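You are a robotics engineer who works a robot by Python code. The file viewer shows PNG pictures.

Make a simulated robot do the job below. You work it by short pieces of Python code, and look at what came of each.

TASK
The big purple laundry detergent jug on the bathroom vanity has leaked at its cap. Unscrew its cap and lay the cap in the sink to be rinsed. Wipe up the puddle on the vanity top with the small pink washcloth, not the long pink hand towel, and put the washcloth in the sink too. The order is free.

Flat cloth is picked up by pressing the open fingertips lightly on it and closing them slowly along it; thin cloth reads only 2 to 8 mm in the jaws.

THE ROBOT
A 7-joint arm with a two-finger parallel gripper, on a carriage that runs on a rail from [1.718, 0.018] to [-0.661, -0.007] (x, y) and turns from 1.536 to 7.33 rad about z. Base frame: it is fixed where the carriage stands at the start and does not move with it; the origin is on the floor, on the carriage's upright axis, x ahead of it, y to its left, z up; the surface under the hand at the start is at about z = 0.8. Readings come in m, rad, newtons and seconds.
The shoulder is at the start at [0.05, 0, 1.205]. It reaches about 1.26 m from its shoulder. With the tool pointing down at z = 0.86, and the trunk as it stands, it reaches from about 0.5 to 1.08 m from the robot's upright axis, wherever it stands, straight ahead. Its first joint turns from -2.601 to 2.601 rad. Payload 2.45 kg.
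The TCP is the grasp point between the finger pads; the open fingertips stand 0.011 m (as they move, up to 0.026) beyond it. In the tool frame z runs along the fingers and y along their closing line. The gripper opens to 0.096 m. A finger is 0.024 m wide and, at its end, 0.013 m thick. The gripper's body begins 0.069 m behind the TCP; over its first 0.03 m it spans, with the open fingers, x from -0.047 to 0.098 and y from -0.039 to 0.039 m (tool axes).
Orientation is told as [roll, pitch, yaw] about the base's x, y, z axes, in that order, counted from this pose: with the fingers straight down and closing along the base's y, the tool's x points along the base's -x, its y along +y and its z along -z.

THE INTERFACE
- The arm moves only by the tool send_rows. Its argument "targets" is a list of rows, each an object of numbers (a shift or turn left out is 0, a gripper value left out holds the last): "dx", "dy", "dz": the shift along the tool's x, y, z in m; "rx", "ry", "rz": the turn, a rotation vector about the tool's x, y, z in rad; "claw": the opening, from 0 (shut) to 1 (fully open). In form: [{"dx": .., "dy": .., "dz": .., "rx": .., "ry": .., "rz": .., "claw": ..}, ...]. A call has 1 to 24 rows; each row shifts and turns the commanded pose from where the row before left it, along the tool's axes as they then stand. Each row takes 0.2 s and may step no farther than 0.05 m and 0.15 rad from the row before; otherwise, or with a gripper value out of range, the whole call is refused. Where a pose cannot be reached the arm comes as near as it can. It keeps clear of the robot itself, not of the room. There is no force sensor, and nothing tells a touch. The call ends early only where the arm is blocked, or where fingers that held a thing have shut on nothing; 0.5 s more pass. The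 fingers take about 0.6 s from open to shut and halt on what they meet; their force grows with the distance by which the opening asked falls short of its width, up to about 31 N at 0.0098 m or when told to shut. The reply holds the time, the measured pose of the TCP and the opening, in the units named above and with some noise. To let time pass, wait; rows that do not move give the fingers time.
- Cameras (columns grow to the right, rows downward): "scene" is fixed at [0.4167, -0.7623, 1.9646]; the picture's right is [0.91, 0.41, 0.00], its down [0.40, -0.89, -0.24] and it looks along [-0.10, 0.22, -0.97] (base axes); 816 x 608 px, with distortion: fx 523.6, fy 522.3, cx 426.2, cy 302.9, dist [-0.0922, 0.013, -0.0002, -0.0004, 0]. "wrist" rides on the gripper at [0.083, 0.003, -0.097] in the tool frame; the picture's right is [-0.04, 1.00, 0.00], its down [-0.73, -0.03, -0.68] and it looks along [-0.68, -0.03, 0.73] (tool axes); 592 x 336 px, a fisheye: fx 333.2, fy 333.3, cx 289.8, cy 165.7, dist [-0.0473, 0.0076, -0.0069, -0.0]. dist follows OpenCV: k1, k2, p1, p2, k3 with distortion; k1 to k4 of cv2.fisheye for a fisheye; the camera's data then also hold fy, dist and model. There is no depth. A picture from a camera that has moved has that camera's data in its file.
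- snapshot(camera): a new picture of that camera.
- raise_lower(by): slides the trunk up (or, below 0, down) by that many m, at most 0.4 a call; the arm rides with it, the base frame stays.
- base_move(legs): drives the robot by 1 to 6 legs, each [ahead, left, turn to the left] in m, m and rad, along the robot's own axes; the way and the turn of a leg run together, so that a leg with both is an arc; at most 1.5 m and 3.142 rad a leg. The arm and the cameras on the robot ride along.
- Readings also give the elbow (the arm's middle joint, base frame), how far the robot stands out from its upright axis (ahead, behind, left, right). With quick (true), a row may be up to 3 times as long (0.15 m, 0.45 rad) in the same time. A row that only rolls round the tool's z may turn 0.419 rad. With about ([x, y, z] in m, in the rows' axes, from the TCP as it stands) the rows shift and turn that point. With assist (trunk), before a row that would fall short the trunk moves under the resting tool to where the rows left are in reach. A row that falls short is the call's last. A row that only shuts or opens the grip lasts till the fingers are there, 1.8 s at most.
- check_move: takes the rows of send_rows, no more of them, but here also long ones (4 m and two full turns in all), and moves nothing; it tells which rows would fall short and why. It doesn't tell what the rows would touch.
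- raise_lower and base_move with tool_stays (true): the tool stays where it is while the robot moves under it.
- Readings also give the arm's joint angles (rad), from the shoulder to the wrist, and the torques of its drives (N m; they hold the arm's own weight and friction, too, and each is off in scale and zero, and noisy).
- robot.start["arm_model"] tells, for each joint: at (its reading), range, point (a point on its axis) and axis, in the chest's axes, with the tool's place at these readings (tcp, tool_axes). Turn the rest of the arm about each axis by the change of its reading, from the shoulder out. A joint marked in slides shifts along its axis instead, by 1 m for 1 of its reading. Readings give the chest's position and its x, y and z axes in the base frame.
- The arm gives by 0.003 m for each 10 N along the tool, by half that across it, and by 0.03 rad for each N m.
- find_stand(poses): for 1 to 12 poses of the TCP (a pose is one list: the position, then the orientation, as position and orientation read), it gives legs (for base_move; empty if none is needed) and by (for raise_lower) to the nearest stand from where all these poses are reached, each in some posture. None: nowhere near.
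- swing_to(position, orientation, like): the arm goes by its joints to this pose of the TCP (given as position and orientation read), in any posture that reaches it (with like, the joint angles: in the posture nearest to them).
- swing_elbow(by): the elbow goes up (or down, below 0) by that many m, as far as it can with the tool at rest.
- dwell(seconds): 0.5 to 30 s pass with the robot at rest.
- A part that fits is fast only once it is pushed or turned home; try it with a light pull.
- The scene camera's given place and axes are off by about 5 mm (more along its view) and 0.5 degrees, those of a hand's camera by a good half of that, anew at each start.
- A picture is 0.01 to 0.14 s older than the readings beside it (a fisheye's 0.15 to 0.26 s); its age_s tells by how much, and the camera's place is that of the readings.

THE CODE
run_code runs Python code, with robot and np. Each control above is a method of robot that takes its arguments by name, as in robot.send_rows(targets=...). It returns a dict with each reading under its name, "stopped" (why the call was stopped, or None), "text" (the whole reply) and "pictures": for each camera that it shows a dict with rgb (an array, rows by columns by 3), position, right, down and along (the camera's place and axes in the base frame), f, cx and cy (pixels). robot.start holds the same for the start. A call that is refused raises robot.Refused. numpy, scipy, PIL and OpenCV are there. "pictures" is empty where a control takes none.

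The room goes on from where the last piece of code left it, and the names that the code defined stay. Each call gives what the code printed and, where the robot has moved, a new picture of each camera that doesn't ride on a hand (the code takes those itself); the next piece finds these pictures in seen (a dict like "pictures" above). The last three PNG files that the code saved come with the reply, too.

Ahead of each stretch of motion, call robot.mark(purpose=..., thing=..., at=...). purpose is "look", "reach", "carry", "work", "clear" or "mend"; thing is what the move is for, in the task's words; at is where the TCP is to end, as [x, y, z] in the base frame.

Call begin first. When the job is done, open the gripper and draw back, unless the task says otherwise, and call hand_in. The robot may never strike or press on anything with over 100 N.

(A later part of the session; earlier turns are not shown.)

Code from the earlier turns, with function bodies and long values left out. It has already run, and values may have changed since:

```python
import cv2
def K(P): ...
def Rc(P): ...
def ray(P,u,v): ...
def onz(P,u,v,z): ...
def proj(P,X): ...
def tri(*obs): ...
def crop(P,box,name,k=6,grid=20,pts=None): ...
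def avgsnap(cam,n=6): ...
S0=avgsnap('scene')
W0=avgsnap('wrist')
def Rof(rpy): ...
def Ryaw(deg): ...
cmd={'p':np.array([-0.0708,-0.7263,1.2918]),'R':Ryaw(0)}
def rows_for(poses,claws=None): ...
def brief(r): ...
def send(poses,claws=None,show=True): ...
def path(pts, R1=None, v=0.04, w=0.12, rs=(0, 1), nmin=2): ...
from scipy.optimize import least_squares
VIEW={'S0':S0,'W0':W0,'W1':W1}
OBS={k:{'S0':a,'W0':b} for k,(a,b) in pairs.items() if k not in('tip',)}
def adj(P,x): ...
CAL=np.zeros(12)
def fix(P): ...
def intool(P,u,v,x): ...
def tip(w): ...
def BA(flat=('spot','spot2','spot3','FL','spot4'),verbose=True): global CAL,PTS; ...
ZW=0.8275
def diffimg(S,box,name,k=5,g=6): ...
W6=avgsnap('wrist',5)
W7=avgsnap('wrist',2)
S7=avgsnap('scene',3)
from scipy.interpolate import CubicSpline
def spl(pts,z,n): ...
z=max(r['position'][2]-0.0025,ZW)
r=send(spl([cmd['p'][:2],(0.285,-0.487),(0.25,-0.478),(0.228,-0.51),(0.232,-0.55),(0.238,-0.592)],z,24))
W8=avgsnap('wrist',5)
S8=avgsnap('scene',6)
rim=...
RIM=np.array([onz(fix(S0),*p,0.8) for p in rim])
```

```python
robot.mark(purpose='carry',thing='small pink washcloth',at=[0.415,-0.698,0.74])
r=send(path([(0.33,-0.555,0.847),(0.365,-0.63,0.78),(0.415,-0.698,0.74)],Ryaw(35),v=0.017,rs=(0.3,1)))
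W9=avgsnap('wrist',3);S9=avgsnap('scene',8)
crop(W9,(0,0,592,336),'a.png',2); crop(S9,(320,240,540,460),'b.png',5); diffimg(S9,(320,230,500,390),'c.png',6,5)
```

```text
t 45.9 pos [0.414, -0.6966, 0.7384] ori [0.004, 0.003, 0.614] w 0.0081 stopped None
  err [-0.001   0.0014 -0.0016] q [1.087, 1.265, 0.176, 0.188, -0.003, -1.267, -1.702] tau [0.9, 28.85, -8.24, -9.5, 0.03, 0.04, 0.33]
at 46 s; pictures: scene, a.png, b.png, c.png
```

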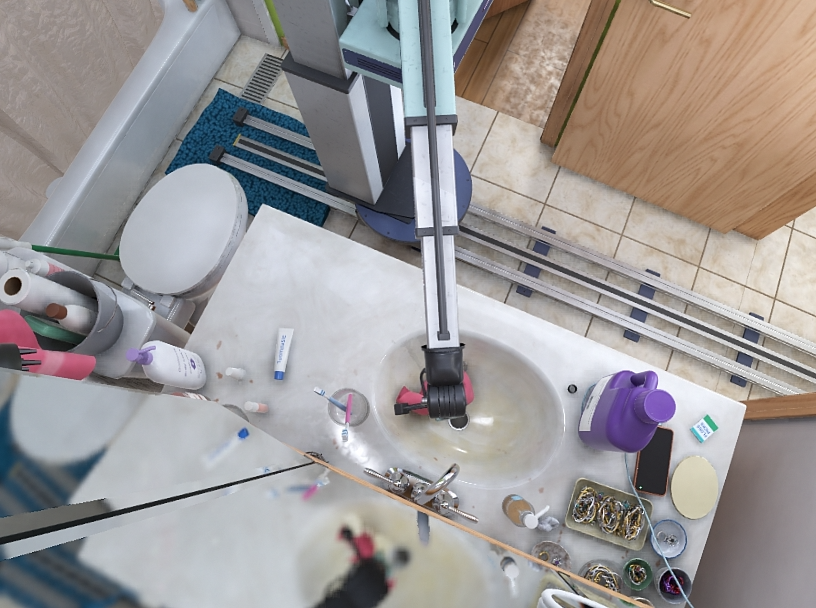

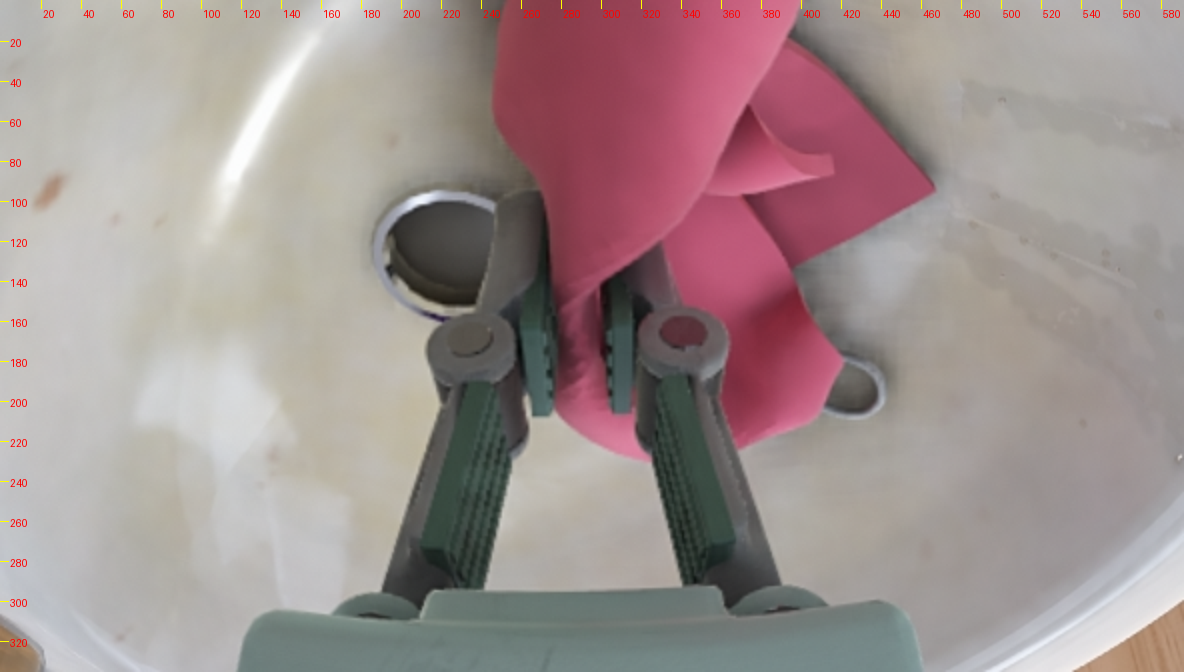

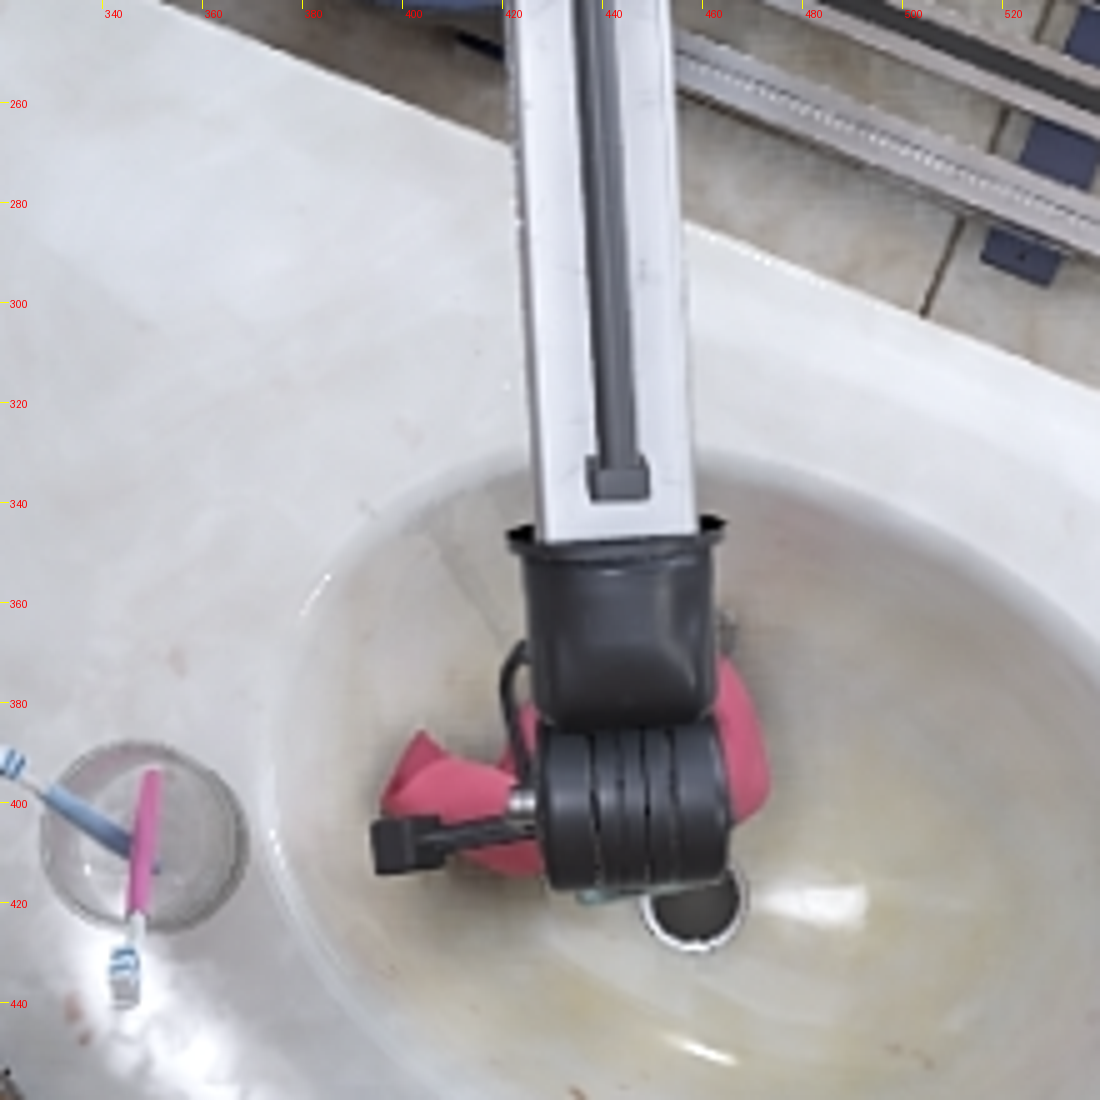

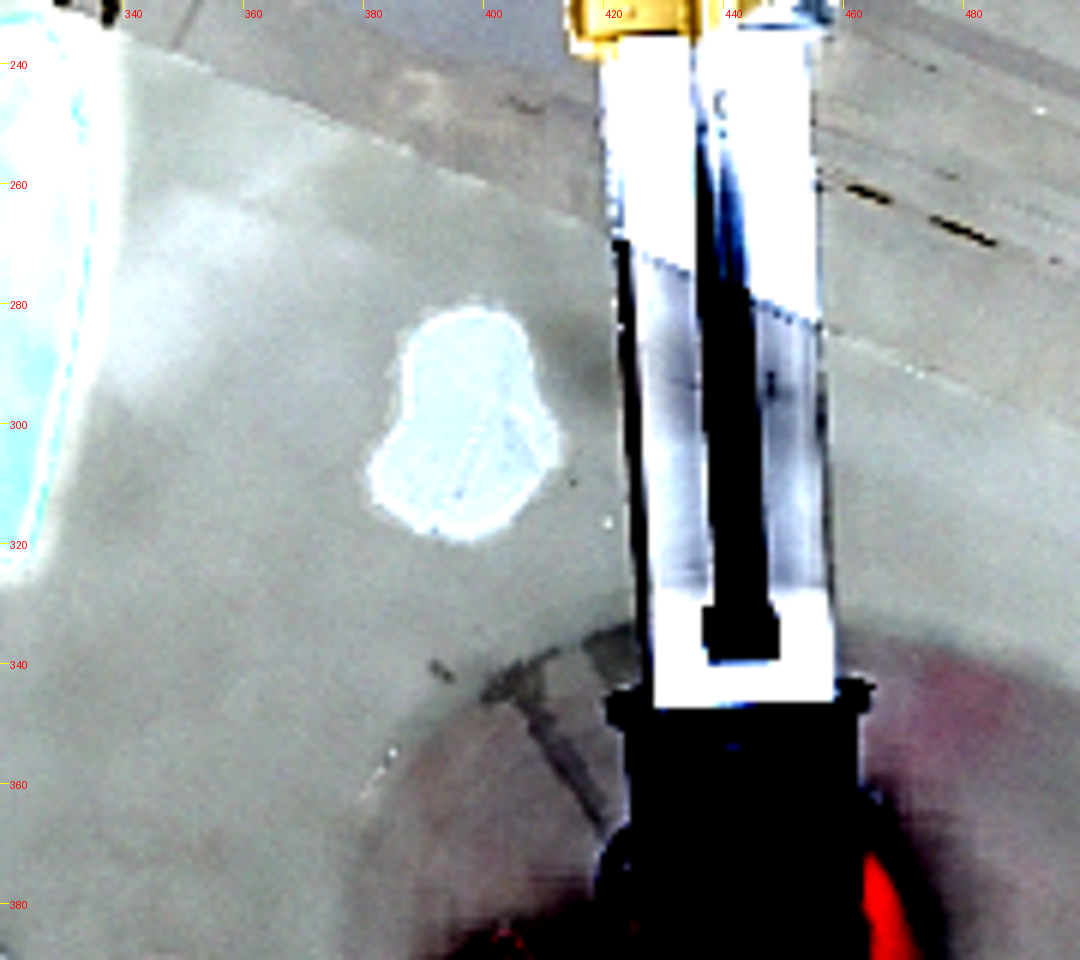

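```python
print('handle',tri((fix(S0),634.5,379.5),(fix(W0),372.5,276)))
print('lab3',tri((fix(S0),613,374),(fix(W6),71.5,292)),tri((fix(S0),602,377.5),(fix(W6),86.5,246.5)))
for z in (1.04,1.06,1.08,1.1,1.12): print(z,onz(fix(S0),659.3,405.3,z))
def yawpath(pts,y0,y1,v=0.045,w=0.145,rs=(0,1)):
    Rk=cmd['R']
    for n in range(2,90):
        P=path(pts,None,v=v,nmin=n); n=len(P)
        u=np.clip((np.arange(n+1)/n-rs[0])/(rs[1]-rs[0]),0,1); a=0.1; m=1/(1-a)
        f=np.where(u<a,m*u*u/(2*a),np.where(u>1-a,1-m*(1-u)**2/(2*a),m*(u-a/2)))
        if np.max(np.abs(np.diff(f)))*abs(np.radians(y1-y0))<=w: break
    return [(P[i][0],Ryaw(y0+(y1-y0)*f[i+1])) for i in range(n)]
ps=yawpath([(0.41,-0.66,1.05),(0.45,-0.6,1.27),(0.752,-0.568,1.185)],35,-204,rs=(0.08,1)); print(len(ps))
for p,R in ps[::2]: print(p,np.degrees(np.arctan2(-R[1,0],-R[0,0])).round(), (p+R@[0.098,0,-0.09]))
c=robot.check_move(targets=rows_for(ps[1::2]+[ps[-1]])); print(c['text'])
```

```text
handle (array([ 0.7498, -0.5051,  0.9279]), [0.0018, 0.0018])
lab3 (array([ 0.7139, -0.507 ,  0.8982]), [0.0001, 0.0001]) (array([ 0.7148, -0.5068,  0.8226]), [0.0007, 0.0007])
1.04 [ 0.771  -0.5601  1.04  ]
1.06 [ 0.7634 -0.5646  1.06  ]
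1.08 [ 0.7558 -0.569   1.08  ]
1.1 [ 0.7482 -0.5734  1.1   ]
1.12 [ 0.7406 -0.5778  1.12  ]
35
[ 0.415  -0.6978  0.7415] 35.0 [ 0.3347 -0.754   0.8315]
[ 0.4148 -0.6963  0.7538] 35.0 [ 0.3345 -0.7524  0.8438]
[ 0.4146 -0.6931  0.7784] 29.0 [ 0.3287 -0.7403  0.8684]
[ 0.4148 -0.6881  0.8152] 14.0 [ 0.3196 -0.7112  0.9052]
[ 0.4161 -0.6809  0.8641] -3.0 [ 0.3183 -0.676   0.9541]
[ 0.4195 -0.6723  0.9174] -19.0 [ 0.327  -0.6398  1.0074]
[ 0.4255 -0.6628  0.9704] -36.0 [ 0.3461 -0.6054  1.0604]
[ 0.4354 -0.6523  1.0226] -52.0 [ 0.3756 -0.5747  1.1126]
[ 0.4509 -0.6407  1.0732] -69.0 [ 0.4155 -0.5493  1.1632]
[ 0.4742 -0.6279  1.1203] -85.0 [ 0.4662 -0.5303  1.2103]
[ 0.5078 -0.6144  1.1603] -102.0 [ 0.5279 -0.5185  1.2503]
[ 0.5521 -0.6012  1.1881] -118.0 [ 0.5986 -0.5149  1.2781]
[ 0.6031 -0.5896  1.2015] -135.0 [ 0.6722 -0.5201  1.2915]
[ 0.6555 -0.5804  1.2027] -151.0 [ 0.7415 -0.5334  1.2927]
[ 0.6981 -0.5744  1.1975] -168.0 [ 0.7939 -0.5536  1.2875]
[ 0.7282 -0.5706  1.1912] 176.0 [ 0.8259 -0.578   1.2812]
[ 0.7461 -0.5686  1.1866] 161.0 [ 0.8388 -0.6003  1.2766]
[ 0.752 -0.568  1.185] 156.0 [ 0.8415 -0.6079  1.275 ]
every row is in reach
at 47 s; pictures: scene
```

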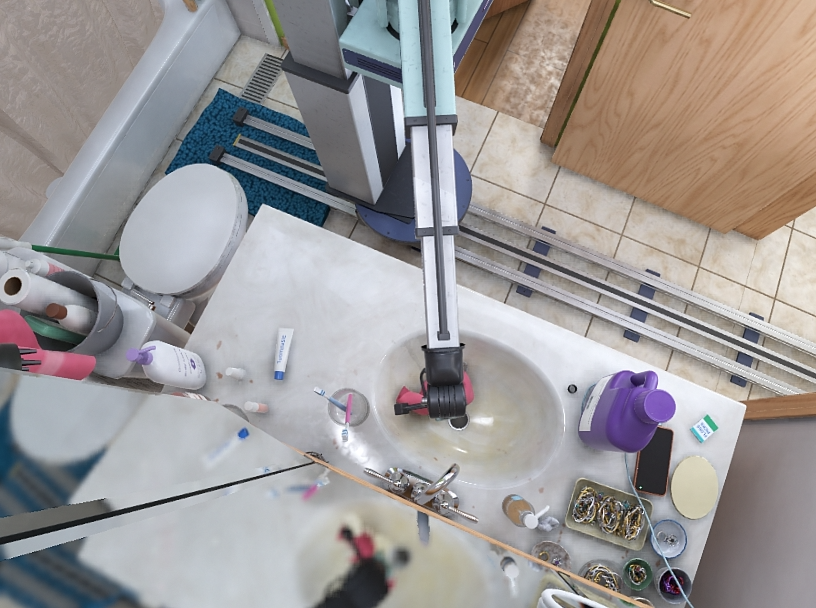

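```python
robot.mark(purpose='clear',thing='small pink washcloth',at=[0.435,-0.655,1.0])
r=send([(np.array([0.415,-0.698,0.735]),cmd['R']),(np.array([0.415,-0.698,0.735]),cmd['R'])],[0.3,0.6],show=False)
ps=yawpath([(0.412,-0.68,0.88),(0.435,-0.655,1.0)],35,-25,v=0.04,rs=(0.25,1))
r=send(ps,list(np.linspace(0.65,1,len(ps))))
W10=avgsnap('wrist',5);S10=avgsnap('scene',3)
crop(W10,(0,0,592,336),'a.png',3)
```

```text
t 50.3 pos [0.4336, -0.6533, 1.0] ori [-0.003, -0.002, -0.435] w 0.096 stopped None
  err [-0.0014  0.0017  0.    ] q [1.038, 1.585, 0.143, 0.154, -0.002, -1.581, -0.604] tau [0.77, 28.36, 0.6, 1.3, -0.19, -0.07, 0.3]
at 50 s; pictures: scene, a.png
```

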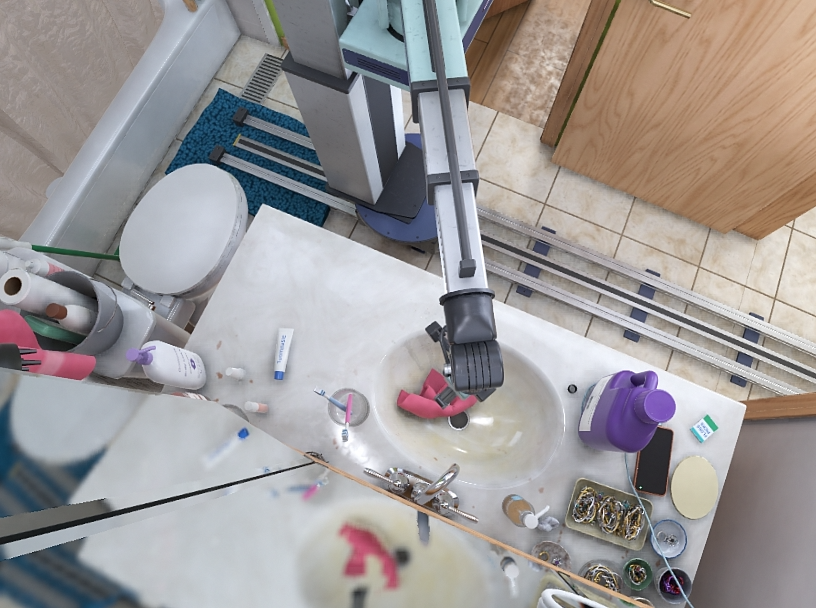

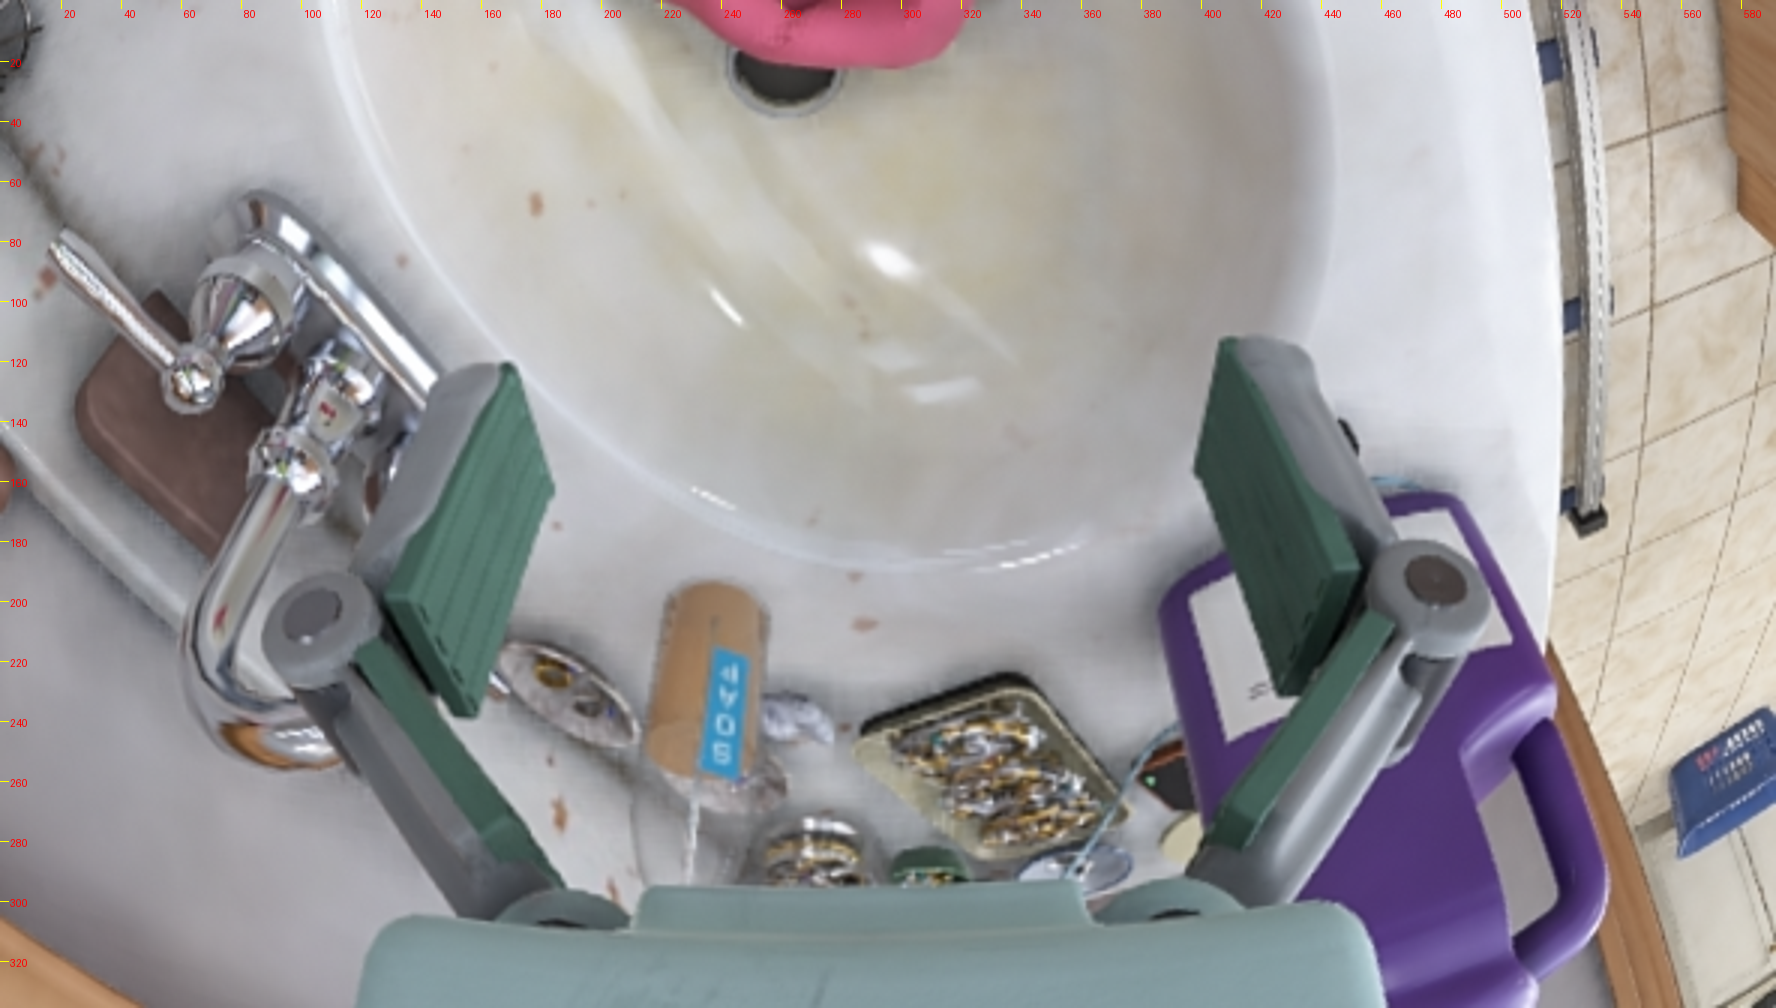

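```python
robot.mark(purpose='reach',thing='cap of the purple detergent jug',at=[0.75,-0.571,1.085])
ps=yawpath([(0.47,-0.62,1.19),(0.62,-0.58,1.24),(0.752,-0.571,1.17)],-25,-204,v=0.045,w=0.148); print(len(ps))
r=send(ps)
W11=avgsnap('wrist',6);S11=avgsnap('scene',6)
crop(W11,(0,0,592,336),'a.png',3); crop(S11,(550,320,800,500),'b.png',5)
```

```text
24
t 55.6 pos [0.7507, -0.5711, 1.1696] ori [-0.002, -0.004, 2.723] w 0.096 stopped None
  err [-0.0013 -0.0001 -0.0004] q [0.682, 1.768, 0.227, 0.236, 0.0, -1.772, 2.878] tau [0.54, 32.53, 5.87, 7.32, -0.06, -0.01, 0.24]
at 56 s; pictures: scene, a.png, b.png
```

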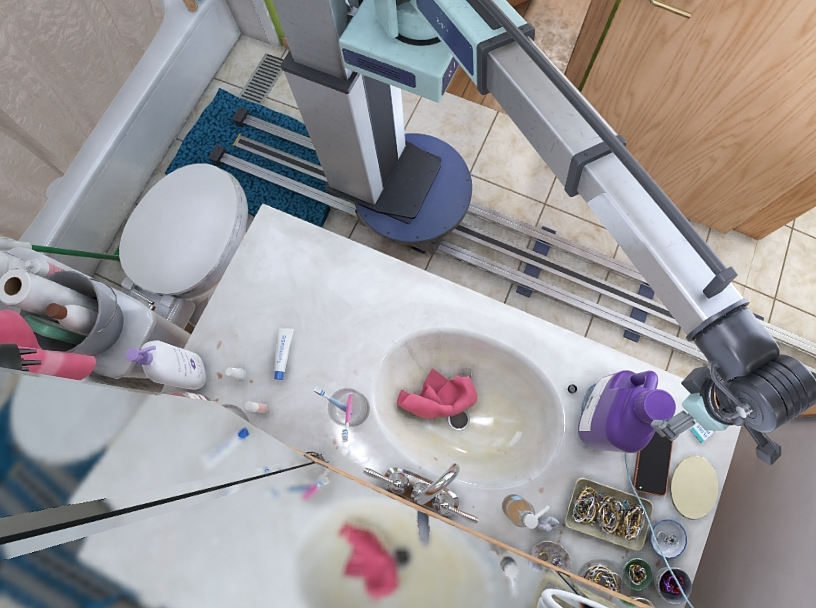

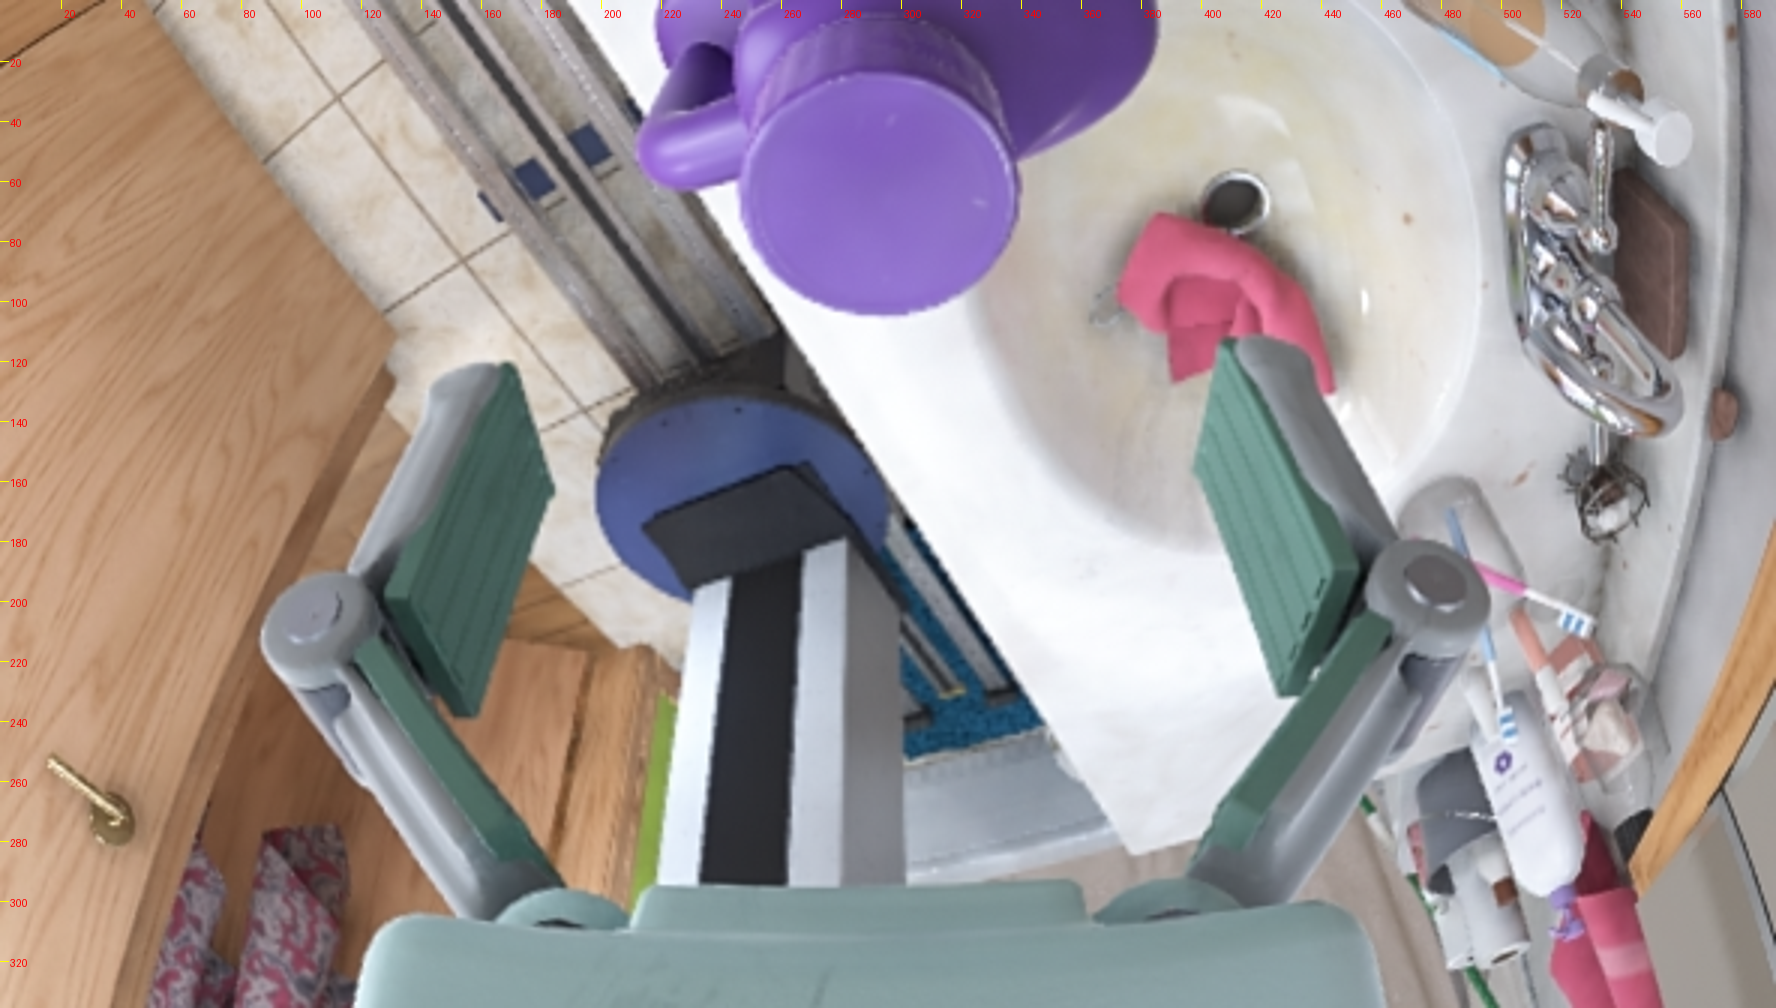

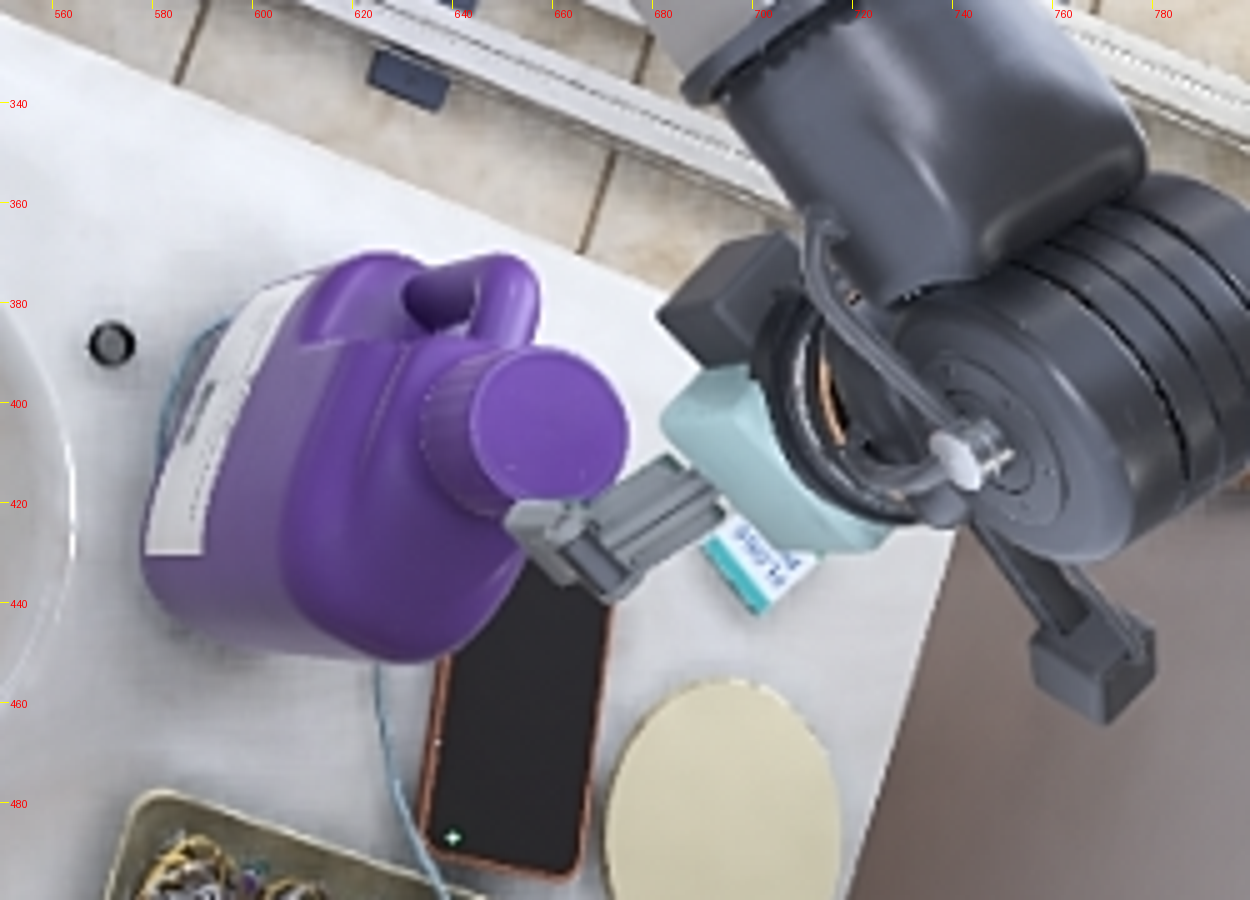

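```python
VIEW.update(W10=W10,W11=W11,W9=W9,W6=W6)
OBS['label c'].update(W10=(395.2,198.5),W6=(16,197.8)); OBS['label c2']['W10']=(408.5,247.2)
OBS['lab3']={'S0':(613,374),'W6':(71.5,292),'W10':(503.8,214.2)}
OBS['lab4']={'W6':(86.5,246.5),'W10':(481.5,169.2),'W1':(89.2,291)}
OBS['sspot']={'S0':(435.2,458.3),'W10':(178.2,67.5),'W11':(468.8,72.2),'W9':(24.5,95)}
OBS['rspot']={'S0':(419.7,466.8),'W10':(133.8,86.5)}
OBS['rspot2']={'S0':(473,506.3),'W10':(185.2,174.5)}
OBS['led']={'S0':(640,487),'W10':(382.8,259.5)}
OBS['drain']['W11']=(411.2,67.2); OBS['FL']['W11']=(377.2,284.8)
BA(('spot','spot2','spot3','FL','spot4','rspot','rspot2'))
crop(W11,(230,0,360,120),'a.png',8,grid=10)
rimW=[(246.5,68),(252,49),(268,30.5),(290,23.3),(315,29),(333,46),(339,65),(333,85),(316,100),(293,104.5),(270,100),(253,86)]
rimS=[(643.3,405),(648,393.5),(659,388.5),(670.5,393.5),(675.3,406),(670.5,417.5),(659.5,422),(648,417)]
def fitcap(views):
    def res(x): return np.concatenate([[ (np.linalg.norm(onz(P,*p,x[2])[:2]-x[:2])-x[3])/s for p in pts] for P,pts,s in views])
    s=least_squares(res,[0.75,-0.57,1.09,0.028]); return s.x,np.round(s.fun,1)
print(fitcap([(fix(W11),rimW,0.0005),(fix(S0),rimS,0.001)]))
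Rm=Rof(r['orientation']); pm=np.array(r['position'])
T=[pm+Rm@[a,b,0.011] for a in(.012,-.012) for b in(-.048,.048)]
print(proj(fix(W11),T),proj(W11,T))
crop(W11,(130,90,450,190),'b.png',5,pts=proj(fix(W11),T))
T=[pm+Rm@[a,b,0.011] for a in(.012,-.012) for b in(.061,.048)]
crop(S11,(630,390,710,450),'c.png',12,grid=10,pts=proj(fix(S11),T))
```

```text
cal [-0.0024  0.0006 -0.0073  0.0011 -0.0083  0.0015  0.003  -0.0002 -0.0066
 -0.005   0.0016 -0.0001] ztable 0.7991352514650379 cost 19.741970994223166
cloth corner [ 0.0924 -0.643   0.8044] {'S0': [-0.1, 0.2], 'W0': [0.0, 0.2], 'W1': [-0.2, -0.1], 'W2': [-0.6, 0.4]}
loop [ 0.0123 -0.4351  0.8017] {'S0': [-0.1, -0.3], 'W0': [0.3, -0.0], 'W1': [-0.7, -0.0]}
tube c1 [ 0.0339 -0.6838  0.7997] {'S0': [0.3, -0.0], 'W0': [-0.4, 0.4], 'W1': [0.3, 0.5], 'W2': [-0.8, -0.2]}
tube c2 [ 0.0031 -0.6968  0.8043] {'S0': [0.1, -0.2], 'W0': [-0.2, 0.2]}
tube cap [ 0.0564 -0.7938  0.8161] {'S0': [-0.3, 0.5], 'W0': [0.4, 0.2]}
spot [ 0.0011 -0.8317  0.7993] {'S0': [0.5, 0.1], 'W0': [-0.2, -0.2]}
spot2 [ 0.2064 -0.7151  0.7989] {'S0': [-0.4, 0.2], 'W0': [0.3, 0.1], 'W1': [-0.4, 0.2]}
spot3 [ 0.1149 -0.7671  0.7994] {'S0': [0.3, 0.4], 'W0': [-0.3, 0.1], 'W1': [0.2, 0.0]}
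black [ 0.6633 -0.5523  0.8065] {'S0': [0.0, -0.2], 'W0': [-0.2, 0.5], 'W1': [0.2, -0.1], 'W2': [-1.0, 0.1]}
drain [ 0.4642 -0.7104  0.6752] {'S0': [-0.0, -0.1], 'W0': [-0.4, 0.3], 'W1': [-0.1, -0.0], 'W11': [0.2, -0.3]}
label c [ 0.7056 -0.6347  0.8237] {'S0': [0.0, 0.1], 'W0': [-0.2, 1.1], 'W1': [-0.4, -0.1], 'W2': [-0.9, 0.9], 'W10': [0.2, -0.4], 'W6': [1.0, -0.6]}
label c2 [ 0.7078 -0.6336  0.9004] {'S0': [-0.1, -0.1], 'W0': [-0.4, 0.5], 'W1': [0.1, -0.2], 'W10': [0.4, -0.2]}
c3 [-0.1048 -0.5762  0.8057] {'S0': [0.0, -0.4], 'W1': [-0.5, -0.0]}
FL [-0.1859 -0.4379  0.7988] {'S0': [-0.1, 0.0], 'W1': [-0.5, -0.3], 'W2': [0.2, 1.1], 'W11': [1.2, -0.5]}
spot4 [-0.1155 -0.5052  0.7991] {'W1': [-0.5, 0.1], 'W2': [0.1, 0.5]}
lab3 [ 0.7125 -0.507   0.8997] {'S0': [0.3, -0.2], 'W6': [-0.4, 0.1], 'W10': [0.1, -0.9]}
lab4 [ 0.7113 -0.5075  0.8237] {'W6': [0.3, -0.4], 'W10': [0.5, -0.4], 'W1': [-0.6, 0.0]}
sspot [ 0.4489 -0.8161  0.7383] {'S0': [-0.2, -0.0], 'W10': [0.1, 0.1], 'W11': [0.4, -0.3], 'W9': [0.3, 0.1]}
rspot [ 0.4239 -0.8428  0.799 ] {'S0': [-0.1, -0.4], 'W10': [0.1, 0.3]}
rspot2 [ 0.5618 -0.8728  0.7993] {'S0': [-0.2, 0.2], 'W10': [0.5, -0.2]}
led [ 0.8744 -0.693   0.8128] {'S0': [-0.2, 0.3], 'W10': [0.6, -0.3]}
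(array([ 0.7491, -0.574 ,  1.0937,  0.0273]), array([-0.3, -2.2, -0.2,  1.1,  0.4, -0.3,  0.4,  0.5,  0.4, -1.4, -0.5,
       -0.2, -0.3,  0.2,  2.6,  3.2,  1.2, -0.9, -1.2, -0.4]))
[[172.3886 117.4057]
 [398.7855 109.4155]
 [185.1715 158.9446]
 [390.5342 152.6062]] [[174.1577 116.224 ]
 [411.0218 108.36  ]
 [187.3683 159.9623]
 [401.4769 153.3911]]
at 56 s; pictures: a.png, b.png, c.png
```

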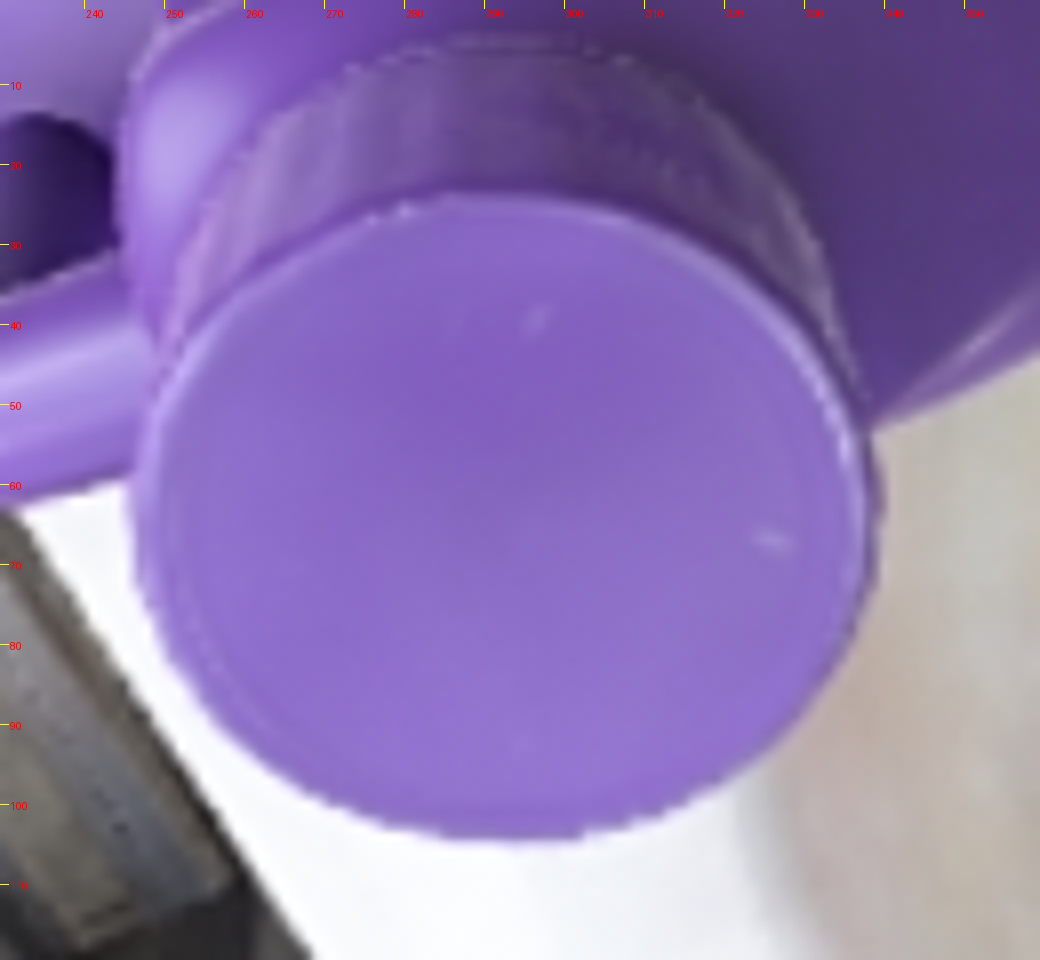

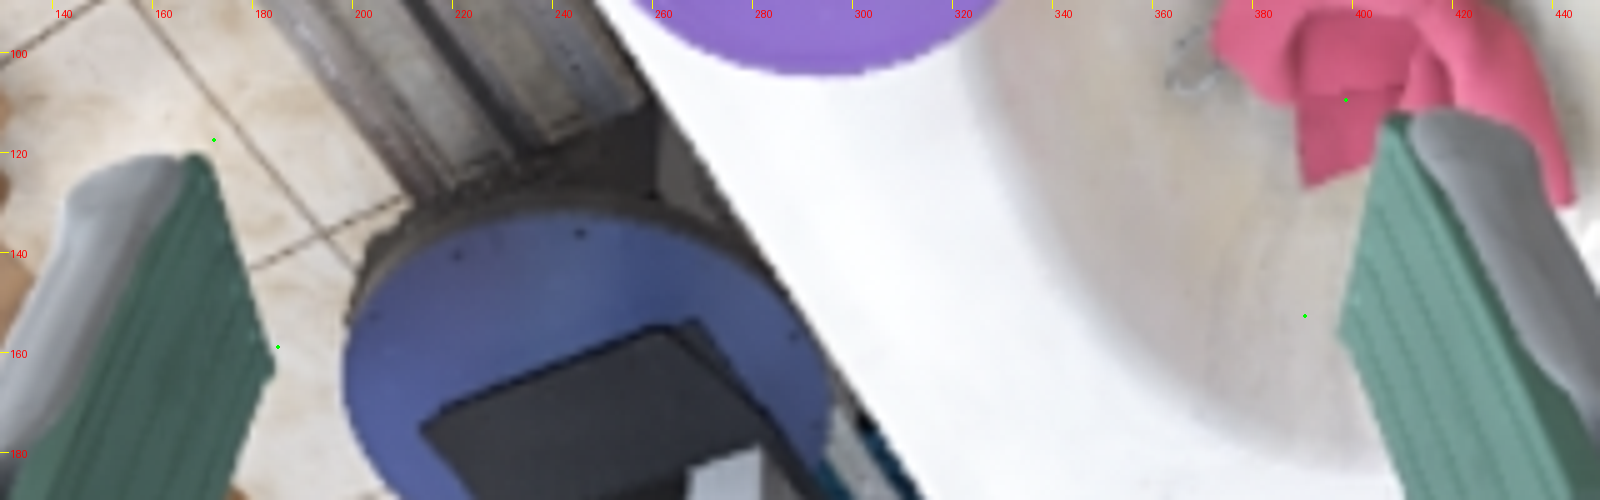

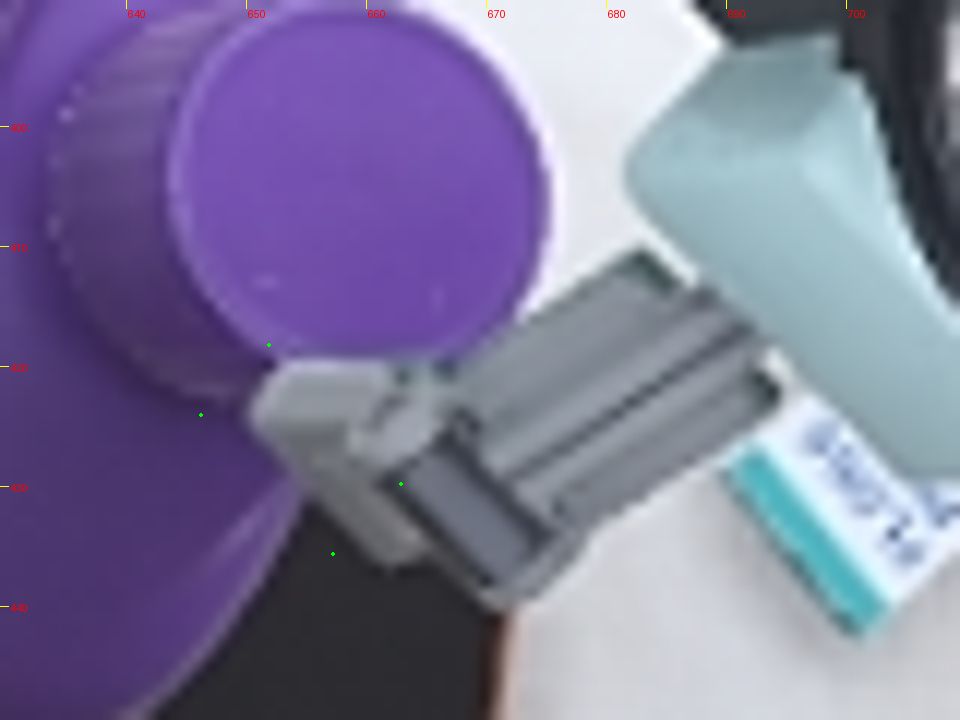

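```python
TIPS=[('W11',pm+Rm@[.0112,-.048,.0105],(170.5,120.3),1.5),('W11',pm+Rm@[.0112,.048,.0105],(406,112.3),1.5),
('W11',pm+Rm@[-.012,-.048,.0105],(184.6,163.5),1.5),('W11',pm+Rm@[-.012,.048,.0105],(397,156),1.5),
('S0',pm+Rm@[-.012,.060,.0105],(649.6,424.3),1.0),('S0',pm+Rm@[-.012,.048,.0105],(653.8,419.2),1.0),('S0',pm+Rm@[.012,.060,.0105],(661,436.6),1.0)]
OBS['m1']={'S0':(651.6,413),'W11':(326,67)}; OBS['m2']={'S0':(666,414.3),'W11':(296.5,39.3)}
def BA(flat=('spot','spot2','spot3','FL','spot4','rspot','rspot2'),verbose=True,zs=0.005):
    global CAL,PTS
    names=list(OBS); X0=[tri(*[(VIEW[v],*p) for v,p in OBS[n].items()])[0] for n in names]
    wv=[v for v in VIEW if v[0]=='W']
    def res(x):
        e=x[13:13+6*len(wv)].reshape(-1,6)
        V={v:adj(P,x[6:12]+e[wv.index(v)]*(v!='W11') if v[0]=='W' else x[:6]) for v,P in VIEW.items()}
        X=x[13+6*len(wv):].reshape(-1,3); out=[x[:6]/[.004,.004,.008,.007,.007,.007],x[6:12]/[.002,.002,.003,.004,.004,.004],(e/[.001,.001,.001,.002,.002,.002]).ravel(),[(x[12]-0.797)/zs]]
        for v,Xt,p,s in TIPS: out.append((proj(V[v],Xt)[0]-p)/s)
        for n,Xi in zip(names,X):
            for v,p in OBS[n].items(): out.append((proj(V[v],Xi)[0]-p)/0.5)
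            if n in flat: out.append([(Xi[2]-x[12])/0.0007])
        return np.concatenate(out)
    s=least_squares(res,np.r_[np.zeros(12),0.79,np.zeros(6*len(wv)),np.ravel(X0)],loss='soft_l1',f_scale=1.5,x_scale=0.003)
    CAL=s.x[:12]; PTS=dict(zip(names,s.x[13+6*len(wv):].reshape(-1,3)))
    print('cal',CAL,'ztable',s.x[12],'cost',s.cost); print(wv,s.x[13:13+6*len(wv)].reshape(-1,6))
    print([np.round(proj(fix(VIEW[v]),Xt)[0]-p,1) for v,Xt,p,_ in TIPS])
BA()
print({k:PTS[k] for k in('m1','m2','drain','sspot')})
rimW=[(246,64),(249.5,48),(268,29.5),(290,23.3),(315,28.5),(333,45),(339.7,63),(333,85),(316,100),(293,104.7),(270,99.5),(253,85)]
cap,f=fitcap([(fix(W11),rimW,0.0005),(fix(S0),rimS,0.001)]);print(cap,f)
print(fitcap([(fix(W11),rimW,0.0005)]))
a=np.linspace(0,2*np.pi,40)
def ring(z,rad): return np.c_[cap[0]+rad*np.cos(a),cap[1]+rad*np.sin(a),np.full(40,z)]
pp=np.vstack([ring(cap[2],cap[3]),ring(cap[2]-0.04,cap[3])])
crop(W11,(230,0,360,120),'a.png',6,grid=10,pts=proj(fix(W11),pp)); crop(S0,(620,360,690,440),'b.png',10,grid=10,pts=proj(fix(S0),pp))
print('handle top',tri((fix(S0),652,376),(fix(W11),220,52)))
```

```text
cal [-0.0036  0.0024  0.0011  0.0019 -0.0071  0.001   0.0013 -0.0012 -0.0017
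 -0.003   0.004   0.0003] ztable 0.7959111255351661 cost 25.746441334661114
['W0', 'W1', 'W2', 'W10', 'W11', 'W9', 'W6'] [[ 0.0004  0.0002  0.     -0.0011 -0.0001  0.0017]
 [-0.0004 -0.      0.0003 -0.0009 -0.0016  0.0002]
 [-0.      0.0005 -0.0014 -0.0015 -0.0032  0.0009]
 [ 0.0008 -0.0014 -0.0003  0.0015  0.0018 -0.0037]
 [-0.      0.      0.     -0.     -0.      0.    ]
 [ 0.0001 -0.0001  0.0001  0.0001  0.0001  0.0001]
 [ 0.     -0.0006  0.0001  0.0004  0.0004  0.0014]]
[array([0.7, 0.9]), array([-0.5,  0.9]), array([-0.4, -1. ]), array([-0.5, -0. ]), array([-0.5, -0.1]), array([ 0.5, -0.4]), array([-0.8, -0.7])]
{'m1': array([ 0.7393, -0.5899,  1.0894]), 'm2': array([ 0.7628, -0.5819,  1.0893]), 'drain': array([ 0.4637, -0.7091,  0.672 ]), 'sspot': array([ 0.4489, -0.8141,  0.736 ])}
[ 0.7476 -0.5722  1.0886  0.0275] [ 0.1  0.5 -0.  -0.  -0.3 -0.8  0.6  0.3  0.6 -0.6 -0.7 -0.6 -0.  -0.7
  0.8  1.5  0.2 -0.7 -0.2  0.7]
(array([ 0.8267, -0.609 ,  1.2665,  0.    ]), array([ 0.,  0.,  0.,  0., -0., -0.,  0.,  0.,  0., -0., -0., -0.]))
handle top (array([ 0.7509, -0.5057,  1.0011]), [0.0011, 0.0011])
at 56 s; pictures: a.png, b.png
```

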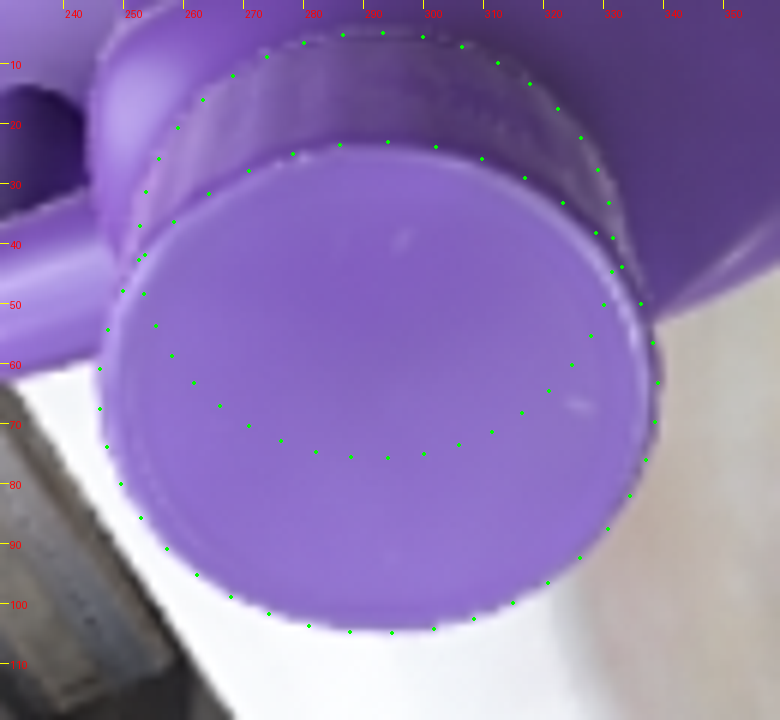

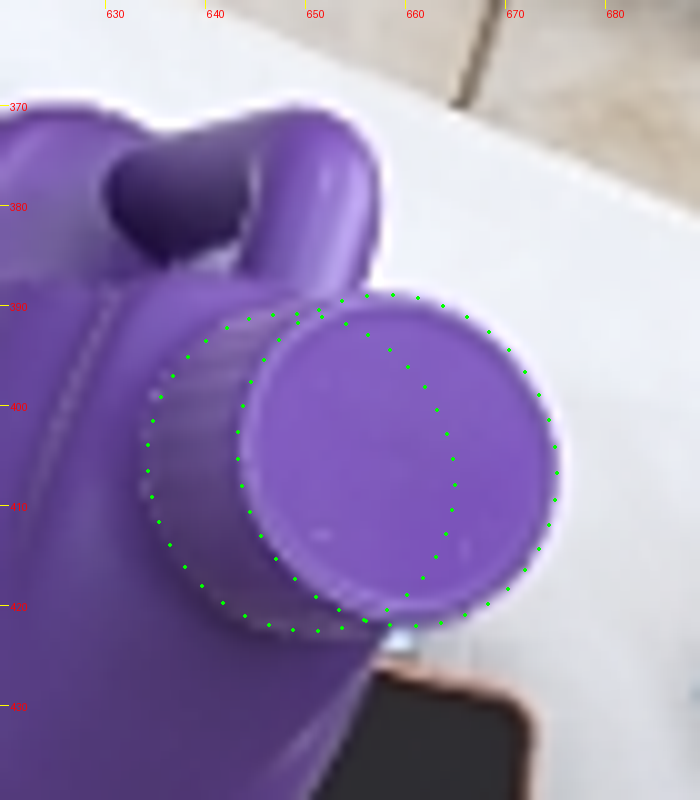

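```python
C=np.array([0.7481,-0.5724,1.079])
robot.mark(purpose='reach',thing='cap of the purple detergent jug',at=C.tolist())
ps=path([(C[0],C[1],1.13),C],v=0.022)
r=send(ps,list(np.linspace(1,0.8,len(ps)+1)[1:]))
W12=avgsnap('wrist',6)
crop(W12,(130,40,460,290),'a.png',4,pts=proj(fix(W12),pp))
```

```text
t 57.2 pos [0.7476, -0.5717, 1.0786] ori [0.0, -0.004, 2.721] w 0.0765 stopped None
  err [-0.0005  0.0007 -0.0004] q [0.686, 1.67, 0.22, 0.229, 0.0, -1.674, 2.875] tau [0.32, 33.04, 2.85, 3.37, -0.07, 0.1, 0.17]
at 57 s; pictures: scene, a.png
```

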